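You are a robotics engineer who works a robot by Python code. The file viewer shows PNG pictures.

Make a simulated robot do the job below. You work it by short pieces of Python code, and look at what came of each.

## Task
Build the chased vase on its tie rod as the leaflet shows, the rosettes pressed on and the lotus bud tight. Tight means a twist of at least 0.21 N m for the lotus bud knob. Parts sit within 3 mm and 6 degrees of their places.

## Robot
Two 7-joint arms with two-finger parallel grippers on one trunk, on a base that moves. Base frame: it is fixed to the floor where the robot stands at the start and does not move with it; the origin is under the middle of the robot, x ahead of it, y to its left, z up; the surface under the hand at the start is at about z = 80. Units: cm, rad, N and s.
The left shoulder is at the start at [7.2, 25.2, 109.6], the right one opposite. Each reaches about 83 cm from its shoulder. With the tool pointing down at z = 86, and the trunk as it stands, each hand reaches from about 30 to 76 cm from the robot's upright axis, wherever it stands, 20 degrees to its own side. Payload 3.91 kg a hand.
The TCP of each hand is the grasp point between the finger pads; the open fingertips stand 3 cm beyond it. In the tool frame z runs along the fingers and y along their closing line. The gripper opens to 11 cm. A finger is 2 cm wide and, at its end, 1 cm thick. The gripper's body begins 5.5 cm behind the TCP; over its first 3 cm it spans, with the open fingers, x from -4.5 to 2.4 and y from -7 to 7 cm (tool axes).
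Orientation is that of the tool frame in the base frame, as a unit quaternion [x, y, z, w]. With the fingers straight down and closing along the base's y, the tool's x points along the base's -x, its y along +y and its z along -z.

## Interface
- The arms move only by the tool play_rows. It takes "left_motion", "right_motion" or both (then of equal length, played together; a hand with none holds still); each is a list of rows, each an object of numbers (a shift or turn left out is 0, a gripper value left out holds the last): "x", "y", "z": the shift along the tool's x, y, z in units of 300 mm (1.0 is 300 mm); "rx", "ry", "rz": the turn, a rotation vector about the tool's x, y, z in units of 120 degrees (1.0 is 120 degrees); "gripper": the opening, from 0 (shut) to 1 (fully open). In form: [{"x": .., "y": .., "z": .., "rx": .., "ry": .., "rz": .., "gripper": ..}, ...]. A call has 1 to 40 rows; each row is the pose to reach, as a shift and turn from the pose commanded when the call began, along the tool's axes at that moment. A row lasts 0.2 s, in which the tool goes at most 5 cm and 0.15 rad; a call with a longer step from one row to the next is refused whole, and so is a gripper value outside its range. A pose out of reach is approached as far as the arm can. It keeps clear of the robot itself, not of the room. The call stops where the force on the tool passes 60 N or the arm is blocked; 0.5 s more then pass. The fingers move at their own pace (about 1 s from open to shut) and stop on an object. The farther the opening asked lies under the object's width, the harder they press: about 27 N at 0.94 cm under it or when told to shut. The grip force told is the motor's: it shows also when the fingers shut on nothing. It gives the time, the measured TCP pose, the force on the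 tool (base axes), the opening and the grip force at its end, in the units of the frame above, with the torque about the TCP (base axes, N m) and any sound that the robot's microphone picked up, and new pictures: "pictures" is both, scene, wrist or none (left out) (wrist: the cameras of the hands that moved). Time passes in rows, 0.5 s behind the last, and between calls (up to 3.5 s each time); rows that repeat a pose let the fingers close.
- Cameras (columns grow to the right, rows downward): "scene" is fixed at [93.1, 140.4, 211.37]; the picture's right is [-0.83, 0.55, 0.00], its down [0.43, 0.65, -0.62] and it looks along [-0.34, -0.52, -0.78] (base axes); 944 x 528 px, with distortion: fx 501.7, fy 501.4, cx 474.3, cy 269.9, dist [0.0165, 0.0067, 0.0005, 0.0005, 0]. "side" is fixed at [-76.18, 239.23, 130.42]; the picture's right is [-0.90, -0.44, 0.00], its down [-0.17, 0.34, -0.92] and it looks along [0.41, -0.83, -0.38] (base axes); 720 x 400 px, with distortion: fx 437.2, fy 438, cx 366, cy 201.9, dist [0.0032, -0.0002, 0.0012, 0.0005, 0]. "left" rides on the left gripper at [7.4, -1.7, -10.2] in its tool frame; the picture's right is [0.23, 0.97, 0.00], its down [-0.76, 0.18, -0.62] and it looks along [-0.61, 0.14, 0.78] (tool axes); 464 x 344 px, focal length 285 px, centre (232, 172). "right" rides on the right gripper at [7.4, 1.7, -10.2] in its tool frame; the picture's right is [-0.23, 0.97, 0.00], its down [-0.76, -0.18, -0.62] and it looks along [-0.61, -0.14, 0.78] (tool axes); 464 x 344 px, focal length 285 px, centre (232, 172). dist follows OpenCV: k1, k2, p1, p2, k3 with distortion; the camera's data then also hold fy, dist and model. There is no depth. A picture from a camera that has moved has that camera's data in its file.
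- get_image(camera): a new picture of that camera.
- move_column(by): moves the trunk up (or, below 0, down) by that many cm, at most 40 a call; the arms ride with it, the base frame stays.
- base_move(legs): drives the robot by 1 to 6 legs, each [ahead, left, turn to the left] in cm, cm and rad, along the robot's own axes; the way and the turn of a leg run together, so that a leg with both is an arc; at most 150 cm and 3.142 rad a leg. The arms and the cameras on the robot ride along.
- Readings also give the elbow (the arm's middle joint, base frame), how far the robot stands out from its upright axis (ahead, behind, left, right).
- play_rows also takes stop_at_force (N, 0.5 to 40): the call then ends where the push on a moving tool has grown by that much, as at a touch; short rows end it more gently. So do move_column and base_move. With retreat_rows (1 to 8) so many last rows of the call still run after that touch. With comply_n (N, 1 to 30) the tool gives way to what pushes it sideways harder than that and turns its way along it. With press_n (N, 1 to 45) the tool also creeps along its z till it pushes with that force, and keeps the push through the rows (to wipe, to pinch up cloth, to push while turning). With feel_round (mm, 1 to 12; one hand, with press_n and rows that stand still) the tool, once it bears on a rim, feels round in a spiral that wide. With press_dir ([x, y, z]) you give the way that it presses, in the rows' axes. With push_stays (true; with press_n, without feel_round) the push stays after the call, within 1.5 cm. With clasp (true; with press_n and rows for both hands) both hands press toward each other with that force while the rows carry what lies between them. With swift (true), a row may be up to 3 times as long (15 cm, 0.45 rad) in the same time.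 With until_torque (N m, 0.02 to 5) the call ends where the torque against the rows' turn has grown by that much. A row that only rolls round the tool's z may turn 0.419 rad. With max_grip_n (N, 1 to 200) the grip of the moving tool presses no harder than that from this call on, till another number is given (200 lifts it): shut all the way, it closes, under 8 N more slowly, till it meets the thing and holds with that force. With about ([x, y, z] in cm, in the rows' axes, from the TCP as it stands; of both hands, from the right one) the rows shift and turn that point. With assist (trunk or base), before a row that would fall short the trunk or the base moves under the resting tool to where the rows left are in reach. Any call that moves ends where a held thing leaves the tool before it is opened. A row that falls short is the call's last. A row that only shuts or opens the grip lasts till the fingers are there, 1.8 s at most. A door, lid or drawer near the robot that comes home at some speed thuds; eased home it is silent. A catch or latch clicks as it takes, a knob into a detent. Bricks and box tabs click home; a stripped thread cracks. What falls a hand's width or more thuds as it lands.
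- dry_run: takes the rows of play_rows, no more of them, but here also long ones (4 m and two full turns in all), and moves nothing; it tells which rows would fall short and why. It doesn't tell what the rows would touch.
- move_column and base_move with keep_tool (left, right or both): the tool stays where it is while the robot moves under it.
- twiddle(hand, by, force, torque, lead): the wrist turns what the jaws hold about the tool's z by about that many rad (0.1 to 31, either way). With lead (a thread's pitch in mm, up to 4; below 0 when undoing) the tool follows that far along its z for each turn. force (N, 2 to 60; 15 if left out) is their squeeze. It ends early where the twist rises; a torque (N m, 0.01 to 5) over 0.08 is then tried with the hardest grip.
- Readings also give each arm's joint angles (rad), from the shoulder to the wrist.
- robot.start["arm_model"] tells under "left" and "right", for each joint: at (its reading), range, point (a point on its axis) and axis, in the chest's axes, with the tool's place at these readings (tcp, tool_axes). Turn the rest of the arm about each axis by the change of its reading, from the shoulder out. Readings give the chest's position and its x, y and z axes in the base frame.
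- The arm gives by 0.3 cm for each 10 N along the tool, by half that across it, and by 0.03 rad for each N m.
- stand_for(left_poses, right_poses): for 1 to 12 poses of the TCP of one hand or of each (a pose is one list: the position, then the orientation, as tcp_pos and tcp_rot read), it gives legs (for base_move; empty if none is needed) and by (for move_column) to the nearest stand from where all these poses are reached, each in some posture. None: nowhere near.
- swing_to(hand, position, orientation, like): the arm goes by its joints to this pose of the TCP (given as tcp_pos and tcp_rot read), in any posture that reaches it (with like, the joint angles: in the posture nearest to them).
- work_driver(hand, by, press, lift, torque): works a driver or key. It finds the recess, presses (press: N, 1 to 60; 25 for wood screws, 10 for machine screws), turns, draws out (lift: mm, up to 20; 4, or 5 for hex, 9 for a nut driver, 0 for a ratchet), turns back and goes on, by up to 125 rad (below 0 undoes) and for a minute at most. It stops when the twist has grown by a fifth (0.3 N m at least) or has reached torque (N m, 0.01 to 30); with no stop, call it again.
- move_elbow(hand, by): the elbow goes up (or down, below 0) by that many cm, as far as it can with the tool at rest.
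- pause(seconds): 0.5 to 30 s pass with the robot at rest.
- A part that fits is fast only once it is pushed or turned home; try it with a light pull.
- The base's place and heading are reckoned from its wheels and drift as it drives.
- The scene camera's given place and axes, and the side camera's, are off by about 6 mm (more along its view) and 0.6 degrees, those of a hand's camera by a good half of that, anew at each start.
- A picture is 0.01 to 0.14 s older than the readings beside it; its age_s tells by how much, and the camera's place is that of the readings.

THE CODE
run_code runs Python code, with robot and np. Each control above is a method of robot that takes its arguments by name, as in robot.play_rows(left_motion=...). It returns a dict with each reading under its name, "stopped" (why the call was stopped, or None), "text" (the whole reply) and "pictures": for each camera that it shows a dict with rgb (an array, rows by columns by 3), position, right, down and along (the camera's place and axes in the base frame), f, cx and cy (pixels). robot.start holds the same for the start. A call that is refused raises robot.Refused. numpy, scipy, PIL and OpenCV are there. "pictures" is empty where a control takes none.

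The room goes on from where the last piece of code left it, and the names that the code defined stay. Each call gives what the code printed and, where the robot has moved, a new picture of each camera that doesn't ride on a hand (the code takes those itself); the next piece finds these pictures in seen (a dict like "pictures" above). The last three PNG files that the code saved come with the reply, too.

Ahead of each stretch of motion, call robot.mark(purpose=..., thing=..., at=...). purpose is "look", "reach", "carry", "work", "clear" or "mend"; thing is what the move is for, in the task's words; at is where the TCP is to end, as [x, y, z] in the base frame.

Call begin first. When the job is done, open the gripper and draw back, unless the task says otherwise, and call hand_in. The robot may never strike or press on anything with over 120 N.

Request:
begin()

```text
The code runs in /workdir/runs/start0.
time: 0.0
left_tcp_pos: [32.53, 16.48, 110.92]
left_tcp_rot: [0.0, 1.0, 0.0, 0.0]
left_ft_force: [0.6, 0.1, 0.5]
left_moment: [0.0, 0.05, 0.02]
left_gripper_width: 10.98
left_grasp_force: 0.1
left_joint angles: [2.552, 0.764, -1.332, 2.227, 2.185, -1.782, 1.573]
left_elbow: [30.02, 45.91, 121.8]
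right_tcp_pos: [41.67, -11.48, 110.13]
right_tcp_rot: [0.001, 1.0, 0.001, 0.0]
right_ft_force: [-0.6, 0.1, -0.2]
right_moment: [-0.01, 0.0, 0.02]
right_gripper_width: 11.01
right_grasp_force: 0.0
right_joint angles: [2.302, 0.517, -1.194, 1.904, -1.223, 1.95, -1.651]
right_elbow: [36.58, -39.31, 116.97]
trunk travel left (down, up): [-36.0, 15.4]
robot x, y, heading: [0.04, -0.02, 0.003]
stands out: [46.7, 30.4, 53.1, 46.3]
chest position: [5.37, -0.08, 110.66]
chest axes: [[0.8655, 0.0, -0.5009], [0.0, 1.0, 0.0], [0.5009, 0.0, 0.8655]]
at 0 s; pictures: scene, side
```

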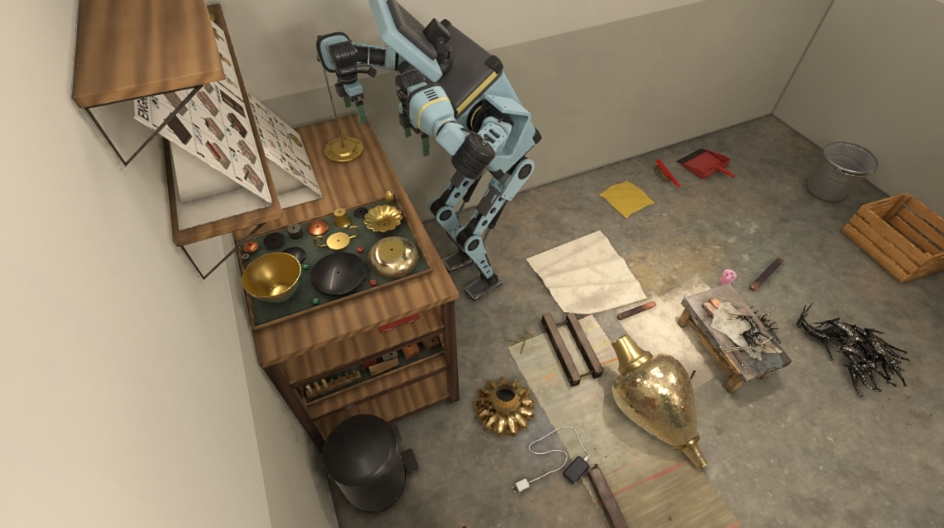

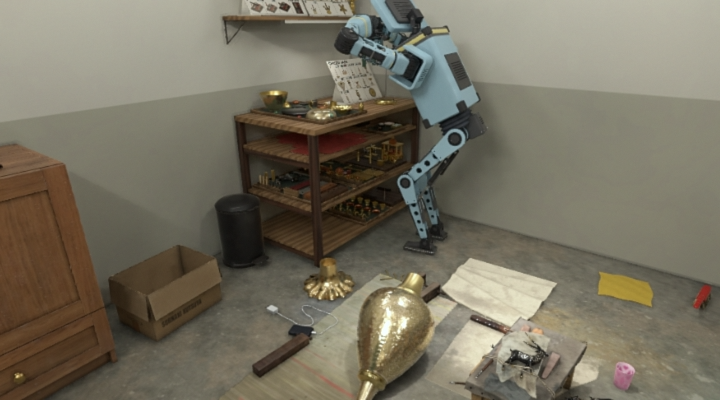

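```python
from PIL import Image
import cv2, json
print(robot.start.keys())
print(json.dumps(robot.start["arm_model"],default=str)[:3000])
P={}
for c in ["scene","side","left","right"]:
    r=robot.get_image(camera=c)
    print(c, r.keys() if isinstance(r,dict) else r)
    p=r["pictures"][c] if "pictures" in r else r
    P[c]=p
    print({k:v for k,v in p.items() if k!='rgb'})
def save(a,name,s=1,box=None):
    im=Image.fromarray(np.asarray(a).astype(np.uint8))
    if box: im=im.crop(box)
    if s!=1: im=im.resize((int(im.width*s),int(im.height*s)),Image.BICUBIC)
    im.save(name)
save(P['left']['rgb'],'l.png',2);save(P['right']['rgb'],'r.png',2)
save(P['scene']['rgb'],'s.png',5,(220,110,460,340))
```

```text
dict_keys(['stopped', 'text', 'time', 'left_tcp_pos', 'left_tcp_rot', 'left_ft_force', 'left_moment', 'left_gripper_width', 'left_grasp_force', 'left_joint angles', 'left_elbow', 'right_tcp_pos', 'right_tcp_rot', 'right_ft_force', 'right_moment', 'right_gripper_width', 'right_grasp_force', 'right_joint angles', 'right_elbow', 'trunk travel left (down, up)', 'robot x, y, heading', 'stands out', 'chest position', 'chest axes', 'pictures', 'arm_model'])
{"left": {"at": [2.55185, 0.76393, -1.33116, 2.22739, 2.18498, -1.78198, 1.57167], "range": [[-1.15192, 2.96706], [-0.40143, 2.56563], [-2.56563, 2.56563], [0.03491, 2.51327], [-2.86234, 2.86234], [-2.00713, 2.00713], [-3.00197, 3.00197]], "point": [[2.0, 18.2, 0.0], [2.0, 25.2, 0.0], [6.01, 32.11, 5.99], [15.9, 46.12, 22.04], [16.14, 36.87, 26.51], [13.94, 16.44, 30.28], [16.69, 16.44, 25.52]], "axis": [[0.0, -1.0, 0.0], [-0.8311, 0.0, 0.5562], [-0.4016, -0.6918, -0.6001], [0.8986, -0.1713, -0.4039], [0.1053, 0.9779, -0.1806], [-0.8659, 0.0008, -0.5001], [-0.5001, -0.0006, 0.8659]], "slides": [false, false, false, false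, false, false, false], "tcp": [23.44, 16.45, 13.83], "tool_axes": [[-0.8659, -0.0001, -0.5001], [-0.0003, 1.0, 0.0005], [0.5001, 0.0006, -0.8659]]}, "right": {"at": [2.30157, 0.51662, -1.19433, 1.90398, -1.22278, 1.94971, -1.65038], "range": [[-1.15192, 2.96706], [-0.40143, 2.56563], [-2.56563, 2.56563], [0.03491, 2.51327], [-2.86234, 2.86234], [-2.00713, 2.00713], [-3.00197, 3.00197]], "point": [[2.0, -18.2, 0.0], [2.0, -25.2, 0.0], [8.46, -30.13, 5.79], [23.84, -39.21, 21.05], [24.59, -30.72, 26.79], [22.07, -11.38, 34.29], [24.82, -11.38, 29.52]], "axis": [[0.0, -1.0, 0.0], [0.6674, 0.0, -0.7447], [0.6475, -0.494, 0.5803], [-0.7559, -0.3197, 0.5713], [-0.1204, 0.9257, 0.3587], [-0.8628, 0.0811, -0.4991], [0.5008, 0.001, -0.8656]], "slides": [false, false, false, false, false, false, false], "tcp": [31.59, -11.37, 17.84], "tool_axes": [[-0.8656, 0.0016, -0.5008], [0.0009, 1.0, 0.0016], [0.5008, 0.001, -0.8656]]}}
scene dict_keys(['stopped', 'text', 'taken', 'pictures'])
{'position': array([ 93.1 , 140.4 , 211.37]), 'right': array([-0.8344,  0.5512,  0.    ]), 'down': array([ 0.4308,  0.6521, -0.6239]), 'along': array([-0.3439, -0.5205, -0.7815]), 'f': 501.7, 'cx': 474.3, 'cy': 269.9, 'fy': 501.4, 'dist': array([0.0165, 0.0067, 0.0005, 0.0005, 0.    ]), 'model': 'radial', 'age_s': 0.114}
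side dict_keys(['stopped', 'text', 'taken', 'pictures'])
{'position': array([-76.18, 239.23, 130.42]), 'right': array([-0.896 , -0.4441,  0.    ]), 'down': array([-0.1689,  0.3407, -0.9249]), 'along': array([ 0.4107, -0.8287, -0.3803]), 'f': 437.2, 'cx': 366.0, 'cy': 201.9, 'fy': 438.0, 'dist': array([ 0.0032, -0.0002,  0.0012,  0.0005,  0.    ]), 'model': 'radial', 'age_s': 0.069}
left dict_keys(['stopped', 'text', 'taken', 'pictures'])
{'position': array([ 25.25,  14.72, 121.09]), 'right': array([-0.2264,  0.974 ,  0.0017]), 'down': array([0.7615, 0.1759, 0.6239]), 'along': array([ 0.6073,  0.1426, -0.7815]), 'f': 285.4, 'cx': 232.0, 'cy': 172.0, 'age_s': 0.044}
right dict_keys(['stopped', 'text', 'taken', 'pictures'])
{'position': array([ 34.32,  -9.61, 120.33]), 'right': array([2.288e-01, 9.735e-01, 9.000e-04]), 'down': array([ 0.7612, -0.1795,  0.6232]), 'along': array([ 0.6068, -0.1418, -0.7821]), 'f': 285.4, 'cx': 232.0, 'cy': 172.0, 'age_s': 0.026}
at 0 s; pictures: l.png, r.png, s.png
```

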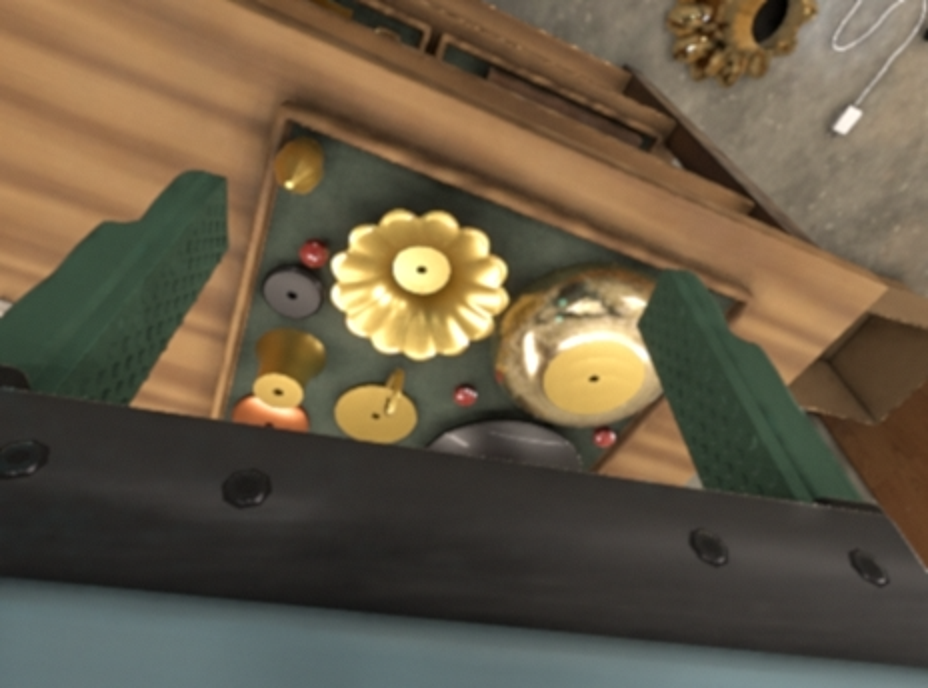

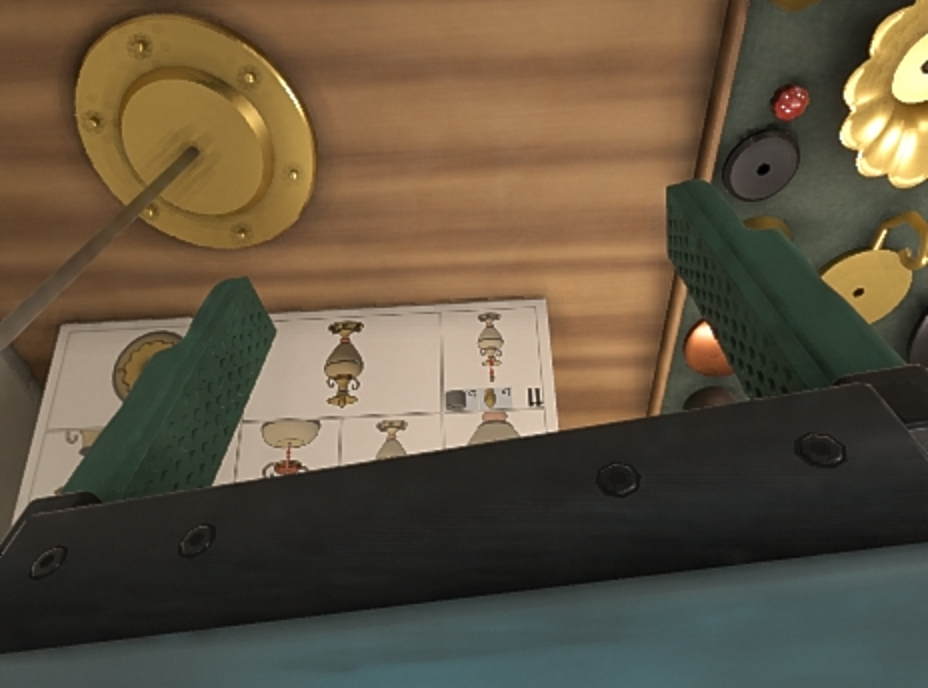

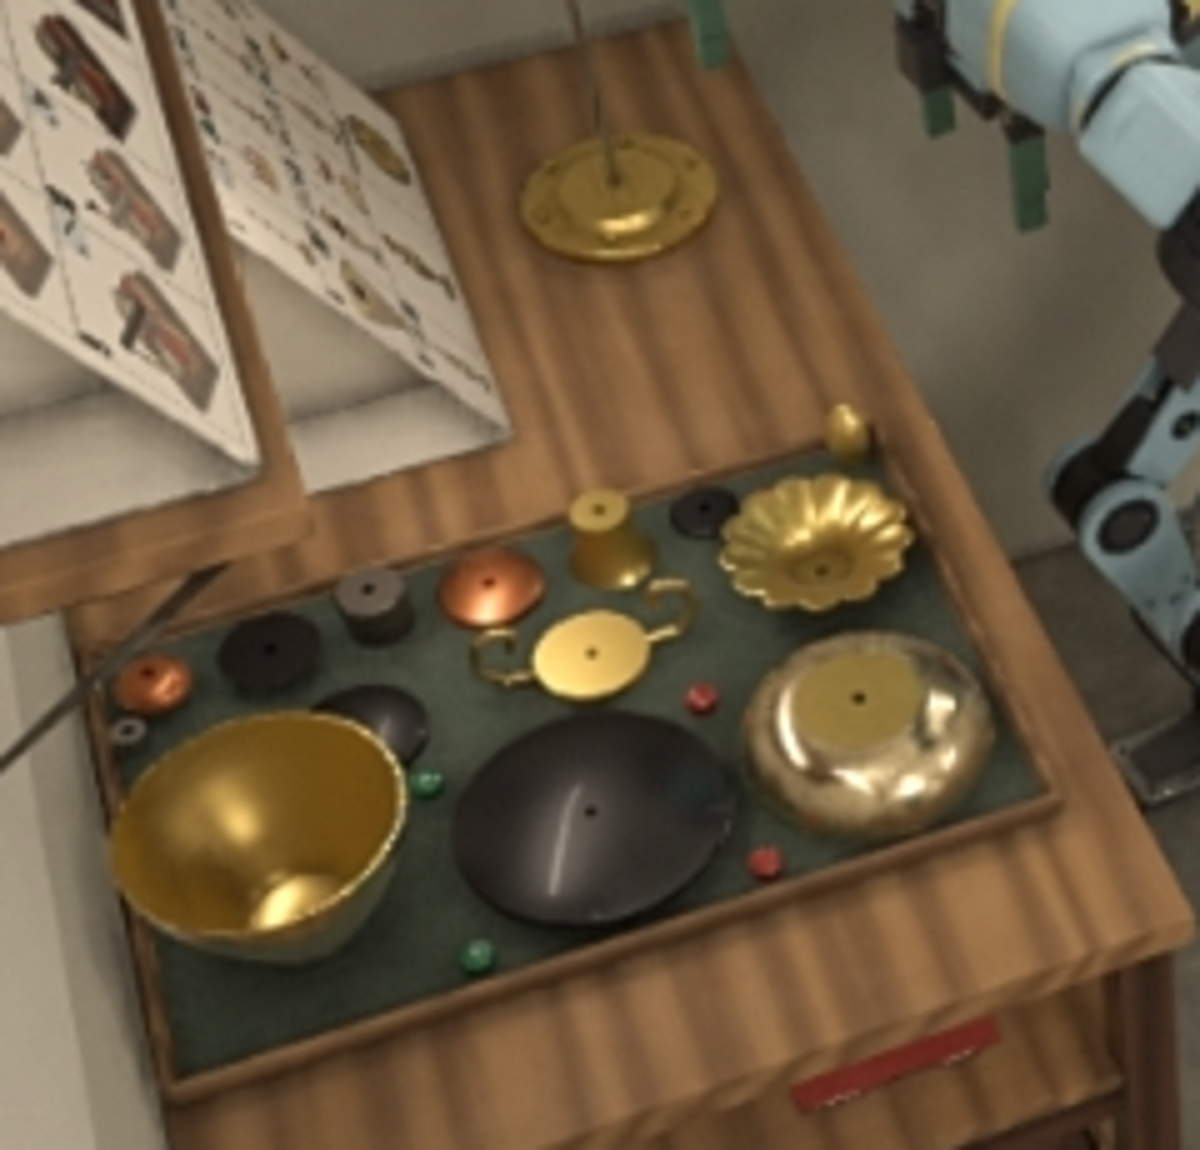

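```python
save(P['side']['rgb'],'a.png',6,(220,0,440,150))
save(P['scene']['rgb'],'b.png',5,(120,0,380,230))
im=Image.fromarray(P['right']['rgb']).rotate(180).resize((1392,1032),Image.BICUBIC);im.save('c.png')
```

```text
at 0 s; pictures: a.png, b.png, c.png
```

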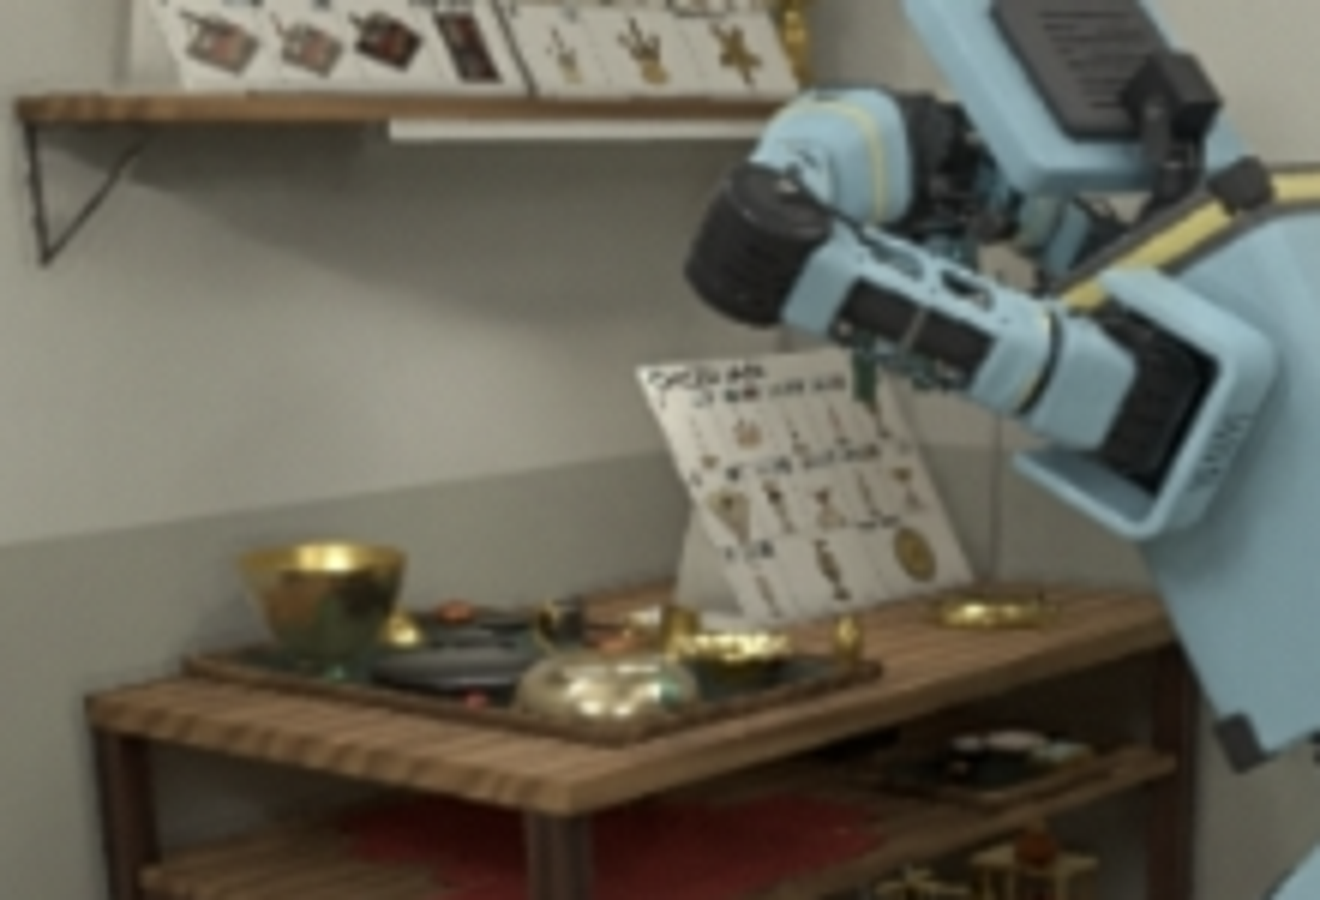

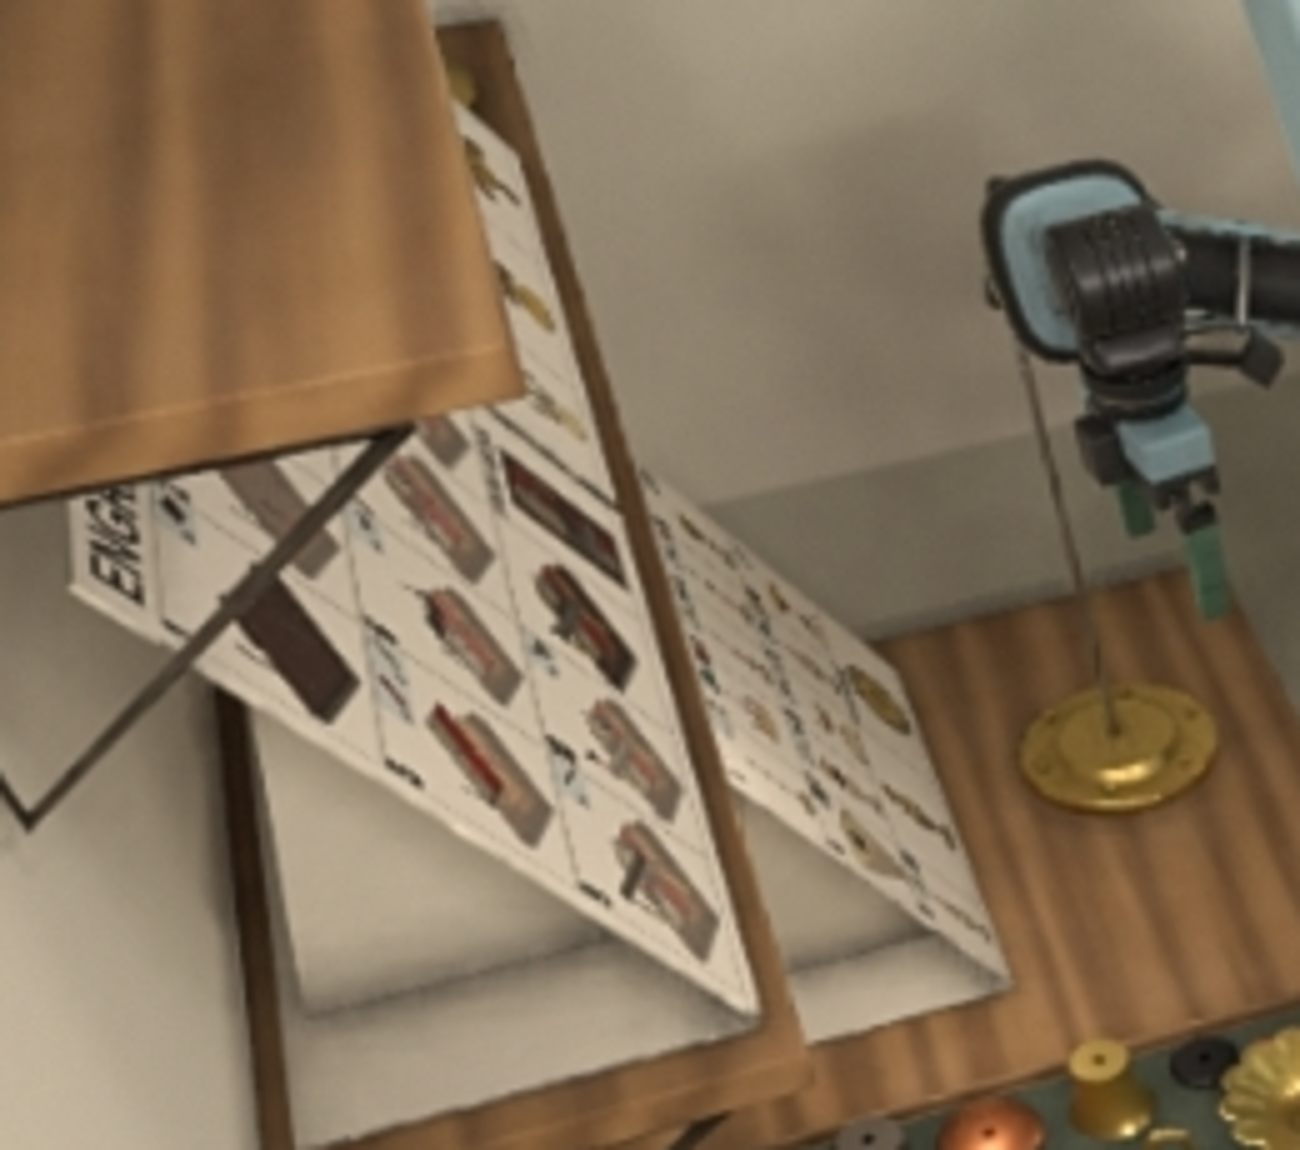

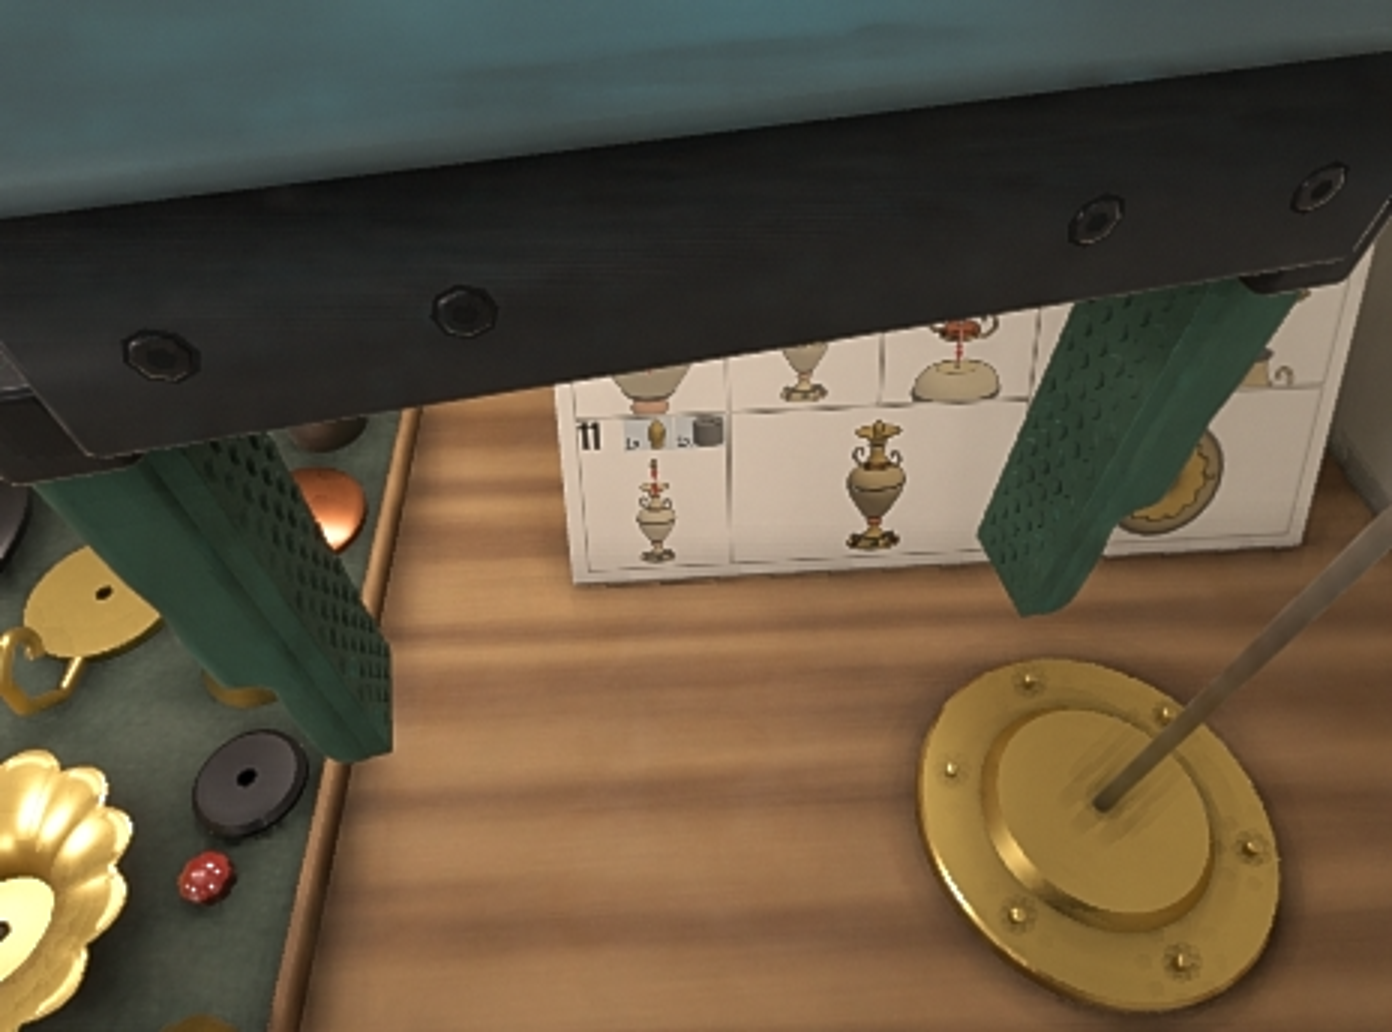

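```python
from scipy.spatial.transform import Rotation as R, Slerp
def cam_R(p): return np.array([p['right'],p['down'],p['along']],float)
def Kd(p):
    K=np.array([[p['f'],0,p['cx']],[0,p.get('fy',p['f']),p['cy']],[0,0,1.]])
    return K,np.array(p.get('dist',np.zeros(5)),float)
def ray(p,u,v):
    K,d=Kd(p)
    x=cv2.undistortPoints(np.array([[[u,v]]],float),K,d)[0,0]
    w=cam_R(p).T@np.array([x[0],x[1],1.]); return np.array(p['position'],float),w/np.linalg.norm(w)
def onz(p,u,v,z):
    o,w=ray(p,u,v); return o+w*(z-o[2])/w[2]
def proj(p,X):
    X=np.atleast_2d(np.array(X,float)); K,d=Kd(p)
    Xc=(X-p['position'])@cam_R(p).T
    return cv2.projectPoints(Xc,np.zeros(3),np.zeros(3),K,d)[0][:,0]
def tri(*obs):
    A=np.zeros((3,3));b=np.zeros(3);L=[]
    for p,u,v in obs:
        o,w=ray(p,u,v);M=np.eye(3)-np.outer(w,w);A+=M;b+=M@o;L.append((o,M))
    X=np.linalg.solve(A,b); return X,[round(float(np.linalg.norm(M@(X-o))),2) for o,M in L]
np.set_printoptions(precision=2,suppress=True,linewidth=160)
S,SD,L0,R0=P['scene'],P['side'],P['left'],P['right']
s5=lambda x,y:(220+x/5-0.4,110+y/5-0.4)
print('rod base',tri((S,*s5(615,182)),(R0,193/2,152/2)))
print('leaflet BL',tri((S,*s5(510,436)),(R0,545/2,298/2)))
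print('leaflet BR',tri((S,*s5(400,120)),(R0,62/2,324/2)))
print('black washer',tri((S,*s5(704,507)),(R0,763/2,169/2),(L0,292/2,295/2)))
print('handle disc',tri((S,*s5(591,653)),(R0,858/2,292/2),(L0,376/2,415/2)))
print('dish hole',tri((S,*s5(822,570)),(L0,421/2,269/2)))
print('dome hole',tri((S,*s5(858,698)),(L0,594/2,378/2)))
print('neck hole',tri((S,*s5(598,509)),(L0,278/2,392/2)))
print('bud tip',tri((S,*s5(845,405)),(L0,288/2,186/2)))
print('red',tri((S,*s5(701,697)),(L0,466/2,395/2)),tri((S,*s5(765,862)),(L0,605/2,437/2)))
# leaflet top-left from side cam
for y in (0,-1,1):
    o,w=ray(SD,220+637/6,367/6); print(o+w*(y-o[1])/w[1])
    o,w=ray(SD,220+760/6,628/6); print(o+w*(y-o[1])/w[1])
for nm,(x,y) in dict(tray1=(880,432),tray2=(1060,800),tray3=(170,1095),tray4=(80,660),tbl1=(1192,915),tbl2=(715,20)).items(): print(nm,onz(S,*s5(x,y),80.5))
# rod top visible
o,w=ray(S,120+1020/5,345/5)
for z in (105,110,115,120): print(o+w*(z-o[2])/w[2])
print('shelf',tri((S,120+805/5,1055/5),(SD,220+22/6,98/6)), tri((S,120+500/5,22/5),(SD,220+22/6,98/6)))
```

```text
rod base (array([ 44.46, -31.99,  80.04]), [0.38, 0.38])
leaflet BL (array([63.51, -9.3 , 78.92]), [0.42, 0.42])
leaflet BR (array([ 56.05, -52.2 ,  78.64]), [0.03, 0.03])
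black washer (array([54.79,  7.14, 80.68]), [0.44, 0.62, 0.44])
handle disc (array([67.7 , 15.9 , 80.53]), [0.36, 0.56, 0.36])
dish hole (array([50.53, 16.84, 79.66]), [0.14, 0.14])
dome hole (array([55.31, 33.17, 84.22]), [0.28, 0.28])
neck hole (array([62.72,  6.73, 84.3 ]), [0.1, 0.1])
bud tip (array([43.05,  6.88, 84.45]), [0.11, 0.11])
red (array([63.28, 23.73, 80.32]), [0.13, 0.13]) (array([65.92, 39.27, 80.43]), [0.24, 0.24])
[ 69.51   0.   108.34]
[55.74  0.   83.14]
[ 70.12  -1.   108.25]
[56.29 -1.   82.95]
[ 68.9    1.   108.44]
[55.19  1.   83.34]
tray1 [40.62  6.98 80.5 ]
tray2 [47.34 45.27 80.5 ]
tray3 [104.17  35.27  80.5 ]
tray4 [97.92 -3.15 80.5 ]
tbl1 [45.05 58.15 80.5 ]
tbl2 [ 27.93 -48.08  80.5 ]
[ 39.8 -48.5 105. ]
[ 42.3  -39.62 110.  ]
[ 44.81 -30.74 115.  ]
[ 47.31 -21.86 120.  ]
shelf (array([ 87.83,  59.13, 135.68]), [4.12, 4.12]) (array([ 87.68,  48.99, 152.66]), [22.06, 22.06])
at 0 s; pictures: none, as the robot has not moved
```

```python
def avg(c,n=8):
    ps=[robot.get_image(camera=c)['pictures'][c] for _ in range(n)]
    p=dict(ps[-1]); p['rgb']=np.mean([q['rgb'].astype(float) for q in ps],0); return p
from PIL import ImageDraw
def view(p,name,s=3,box=None,pts=None,lines=None,rot=0,gamma=1):
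    a=np.clip(np.asarray(p['rgb'],float),0,255); a=255*(a/255)**gamma
    im=Image.fromarray(a.astype(np.uint8))
    if box is None: box=(0,0,im.width,im.height)
    box=[int(b) for b in box]
    im=im.crop(box); im=im.resize((int(im.width*s),int(im.height*s)),Image.BICUBIC)
    d=ImageDraw.Draw(im)
    f=lambda X:[((u-box[0]+.5)*s,(v-box[1]+.5)*s) for u,v in proj(p,X)]
    if pts is not None:
        for x,y in f(pts): d.ellipse((x-2,y-2,x+2,y+2),outline=(0,255,255))
    for l in (lines or []): d.line(f(l),fill=(255,0,255))
    if rot: im=im.rotate(rot,expand=True)
    im.save(name)
S=avg('scene');SD=avg('side');L0=avg('left');R0=avg('right')
print(np.std(S['rgb']-P['scene']['rgb']))
pts=[[44.5,-32,z] for z in range(80,131,5)]
view(SD,'a.png',9,(340,10,440,120),pts)
view(S,'b.png',8,(290,20,400,170),pts)
view(S,'c.png',7,(230,180,440,330))
```

```text
0.8326593397116867
at 0 s; pictures: a.png, b.png, c.png
```

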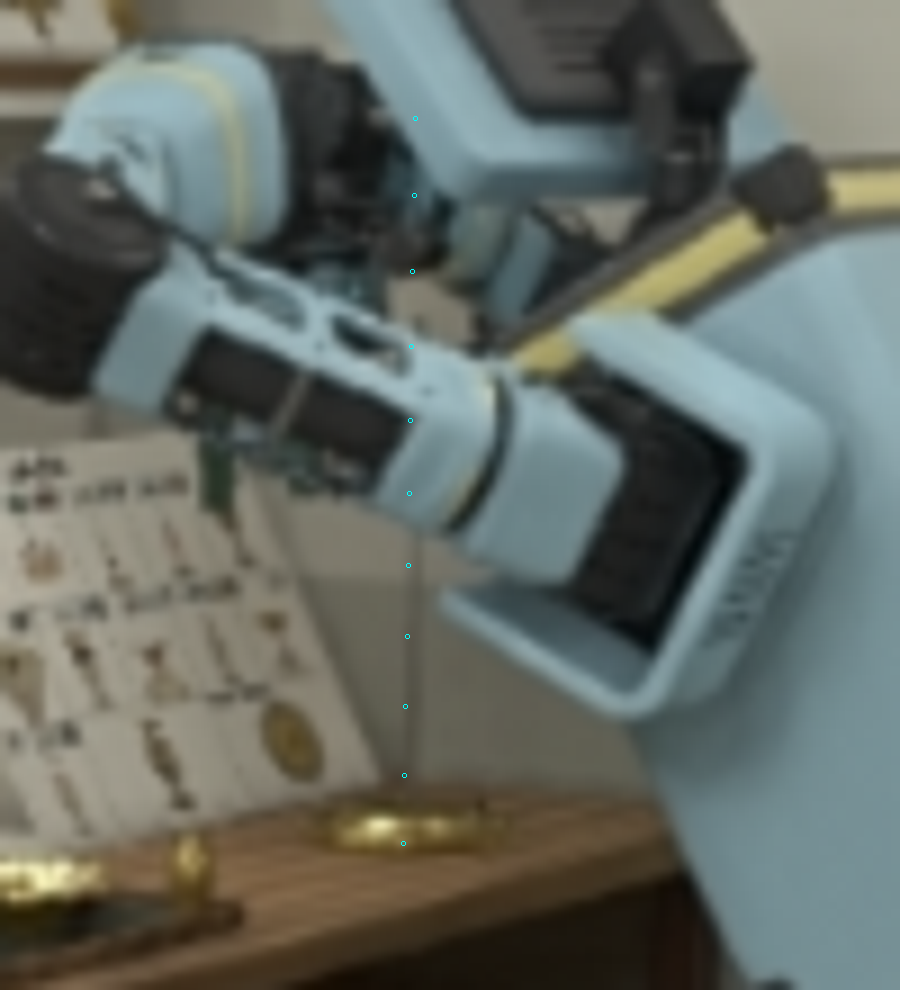

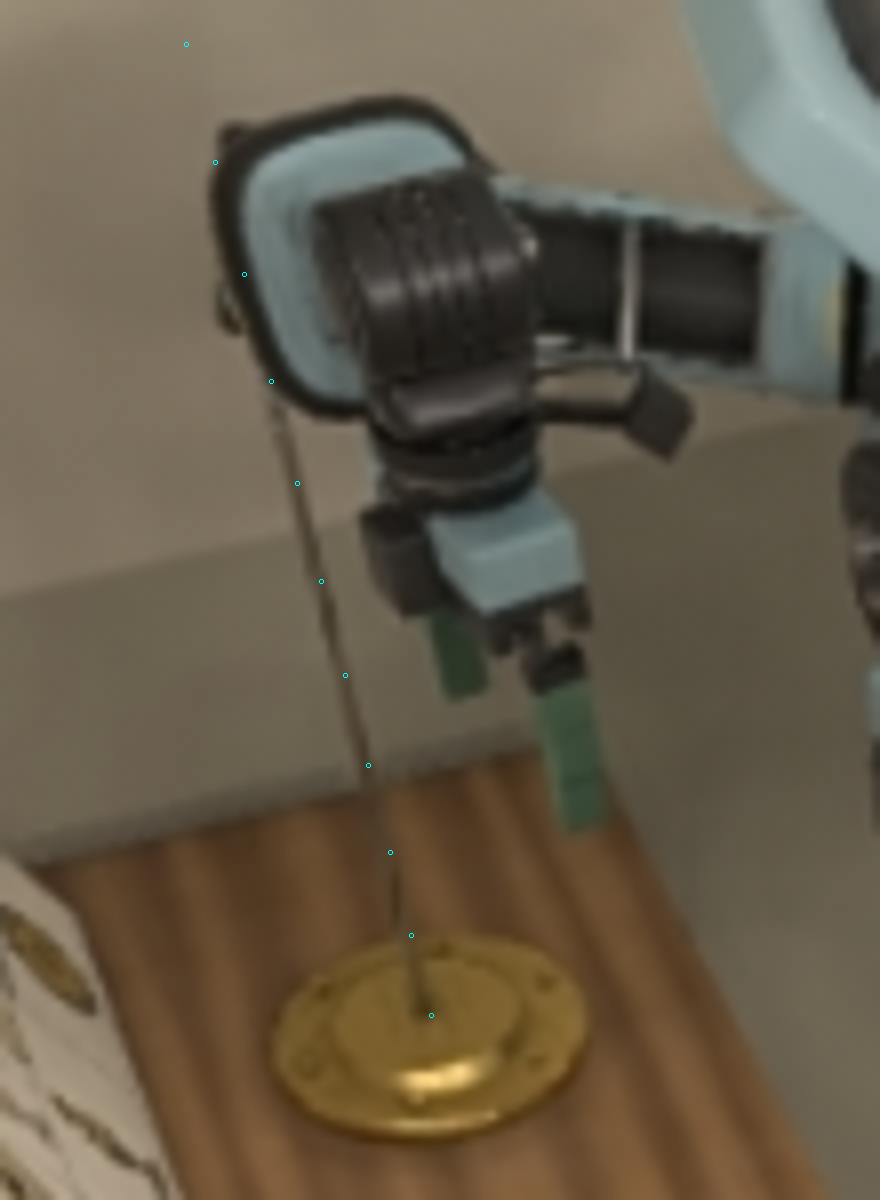

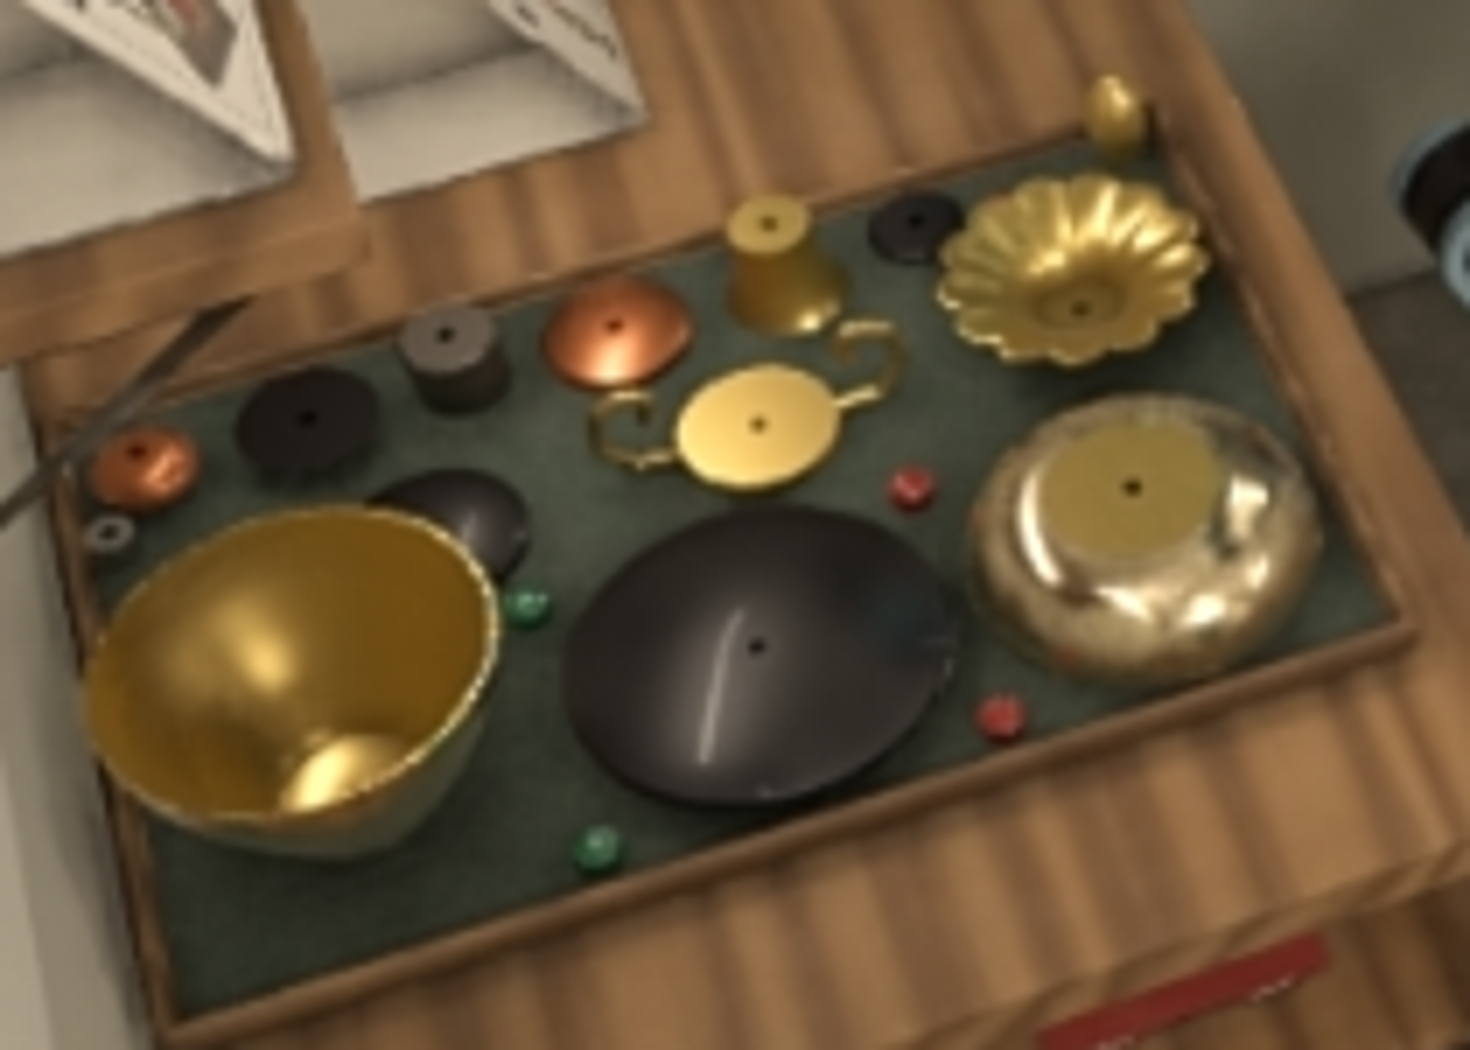

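```python
print('wall floor', onz(S,540,186,0),onz(S,770,115,0))
print('shelf back-left',tri((S,174,238),(SD,220+22/6,100/6)))
o,w=ray(S,120+805/5,1055/5)
for z in (130,133,136,139,142): print(o+w*(z-o[2])/w[2], onz(S,120+500/5,22/5,z), onz(S,174,238,z))
c7=lambda x,y:(230+x/7-.5,180+y/7-.5)
for nm,(x,y,z) in dict(nut=(110,532,81),bead=(137,453,83),blk=(307,417,81),cyl=(445,335,84),cudome=(613,326,82),neck=(768,223,85),wash=(916,220,81),blkdome=(445,510,81.5),bigblk=(757,646,82),handle=(758,425,80.5),g1=(527,605,80.5),g2=(597,848,80.5),bowlc=(295,665,91),bl=(88,700,91),br=(500,625,91),dl=(970,560,82),dr=(1322,520,82)).items(): print(nm,onz(S,*c7(x,y),z))
AM=robot.start['arm_model']
def fk(h,q,st):
    m=AM[h];T=np.eye(4);pts=[]
    for i in range(7):
        a=np.array(m['axis'][i]);a/=np.linalg.norm(a);p=np.array(m['point'][i])
        pts.append((T@np.r_[p,1])[:3])
        Ri=R.from_rotvec(a*(q[i]-m['at'][i])).as_matrix();Ti=np.eye(4);Ti[:3,:3]=Ri;Ti[:3,3]=p-Ri@p;T=T@Ti
    pts.append((T@np.r_[m['tcp'],1])[:3]);C=np.array(st['chest axes']).T
    Rt=C@T[:3,:3]@np.array(m['tool_axes']).T
    return np.array(pts)@C.T+st['chest position'],Rt
ST=robot.start
print(fk('right',ST['right_joint angles'],ST))
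r=robot.dry_run(right_motion=[dict(x=-0.1,y=0.1,z=-0.2,ry=-0.2)]);print(r)
```

```text
wall floor [-70.81 -33.6    0.  ] [-251.83   -2.26    0.  ]
shelf back-left (array([106.03,  45.14, 132.68]), [0.71, 0.71])
[ 84.64  47.48 130.  ] [ 66.08 -63.81 130.  ] [106.85  42.81 130.  ]
[ 84.95  50.9  133.  ] [ 67.07 -56.28 133.  ] [106.34  46.4  133.  ]
[ 85.27  54.33 136.  ] [ 68.07 -48.75 136.  ] [105.83  50.   136.  ]
[ 85.58  57.76 139.  ] [ 69.06 -41.22 139.  ] [105.33  53.6  139.  ]
[ 85.89  61.18 142.  ] [ 70.06 -33.69 142.  ] [104.82  57.2  142.  ]
nut [97.13  5.49 81.  ]
bead [94.39  3.29 83.  ]
blk [86.63  3.43 81.  ]
cyl [79.2   5.01 84.  ]
cudome [71.68  6.94 82.  ]
neck [62.84  7.58 85.  ]
wash [55.33  7.43 81.  ]
blkdome [83.17 13.54 81.5 ]
bigblk [74.08 30.13 82.  ]
handle [68.05 15.79 80.5 ]
g1 [82.01 20.46 80.5 ]
g2 [84.7  35.72 80.5 ]
bowlc [92.53 27.74 91.  ]
bl [100.58  24.71  91.  ]
br [84.31 30.51 91.  ]
dl [63.43 30.87 82.  ]
dr [48.13 37.96 82.  ]
(array([[  7.1 , -18.28, 109.66],
       [  7.1 , -25.28, 109.66],
       [ 15.59, -30.21, 111.44],
       [ 36.54, -39.3 , 116.95],
       [ 40.06, -30.81, 121.55],
       [ 41.64, -11.48, 129.31],
       [ 41.63, -11.48, 123.8 ],
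       [ 41.65, -11.47, 110.3 ]]), array([[-1.,  0.,  0.],
       [ 0.,  1.,  0.],
       [-0.,  0., -1.]]))
{'stopped': None, 'text': 'every row is in reach', 'every row is in reach': '', 'pictures': {}}
at 0 s; pictures: scene, side
```

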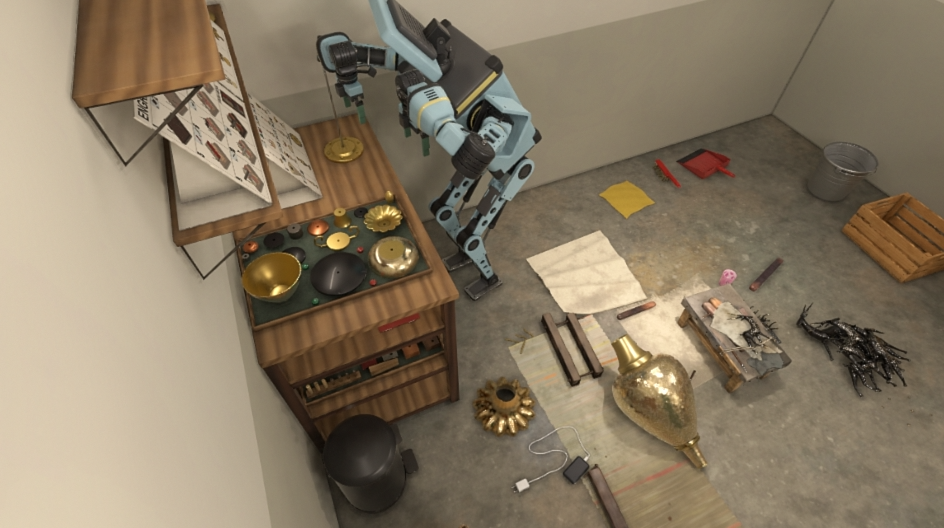

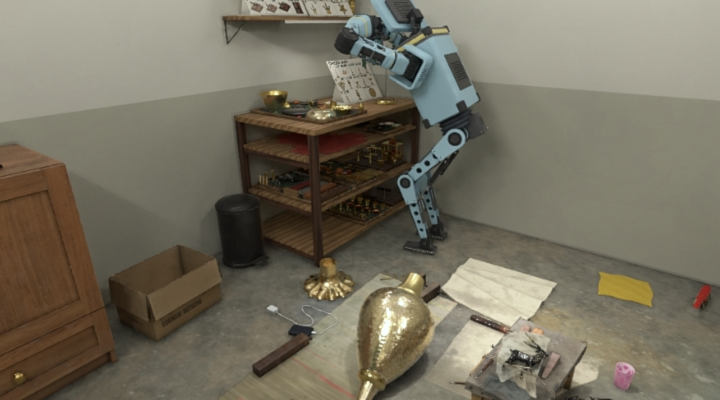

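```python
view(S,'a.png',6,(400,100,560,310))
view(SD,'b.png',6,(360,80,500,270))
TH=np.radians(-9.9)
U=np.array([np.cos(TH),np.sin(TH),0]);V=np.array([-np.sin(TH),np.cos(TH),0]);Z=np.array([0,0,1.])
def W(u,v,z): return u*U+v*V+z*Z
def UV(X): X=np.array(X); return np.array([X@U,X@V,X[2]])
def ori(yaw,tilt,roll=0):
    # yaw: heading of approach (deg, base frame); tilt: from straight down towards that heading; roll about tool z
    return R.from_euler('z',yaw,degrees=True)*R.from_euler('y',-tilt,degrees=True)*R.from_quat([0,1,0,0])*R.from_euler('z',roll,degrees=True)
print(ori(0,45).as_matrix())
print('knee',UV(tri((S,446,215),(SD,405,183))[0]))
print('toe',UV(onz(S,466,291,1)))
def pose(X,r): return list(map(float,X))+list(map(float,r.as_quat()))
for tl in (0,45,60):
  for roll in (0,180):
    r=robot.stand_for(right_poses=[pose(W(93,19,82),ori(-10,tl,roll))]);print(tl,roll,r['text'])
r=robot.stand_for(right_poses=[pose(W(93,19,82),ori(-10,45)),pose(W(49,-24,120),ori(-40,45)),pose(W(49,-24,83),ori(-40,45))]);print(r)
```

```text
[[-0.71  0.    0.71]
 [ 0.    1.    0.  ]
 [-0.71  0.   -0.71]]
knee [14.77 -2.29 39.99]
toe [10.02 11.51  1.  ]
0 0 legs: None
by: None
0 180 legs: None
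by: None
45 0 legs: [[7.5, 15.0, 0.0], [0.0, 0.0, 0.524]]
by: -20.0
45 180 legs: [[7.5, 15.0, 0.0], [0.0, 0.0, 0.524]]
by: -20.0
60 0 legs: [[7.5, 15.0, 0.0], [0.0, 0.0, 0.524]]
by: -20.0
60 180 legs: [[7.5, 15.0, 0.0], [0.0, 0.0, 0.524]]
by: -20.0
{'stopped': None, 'text': 'legs: [[7.5, 15.0, 0.0], [0.0, 0.0, 1.047]]\nby: 0.0', 'legs': [[7.5, 15.0, 0.0], [0.0, 0.0, 1.047]], 'by': 0.0, 'pictures': {}}
at 0 s; pictures: scene, side, a.png, b.png
```

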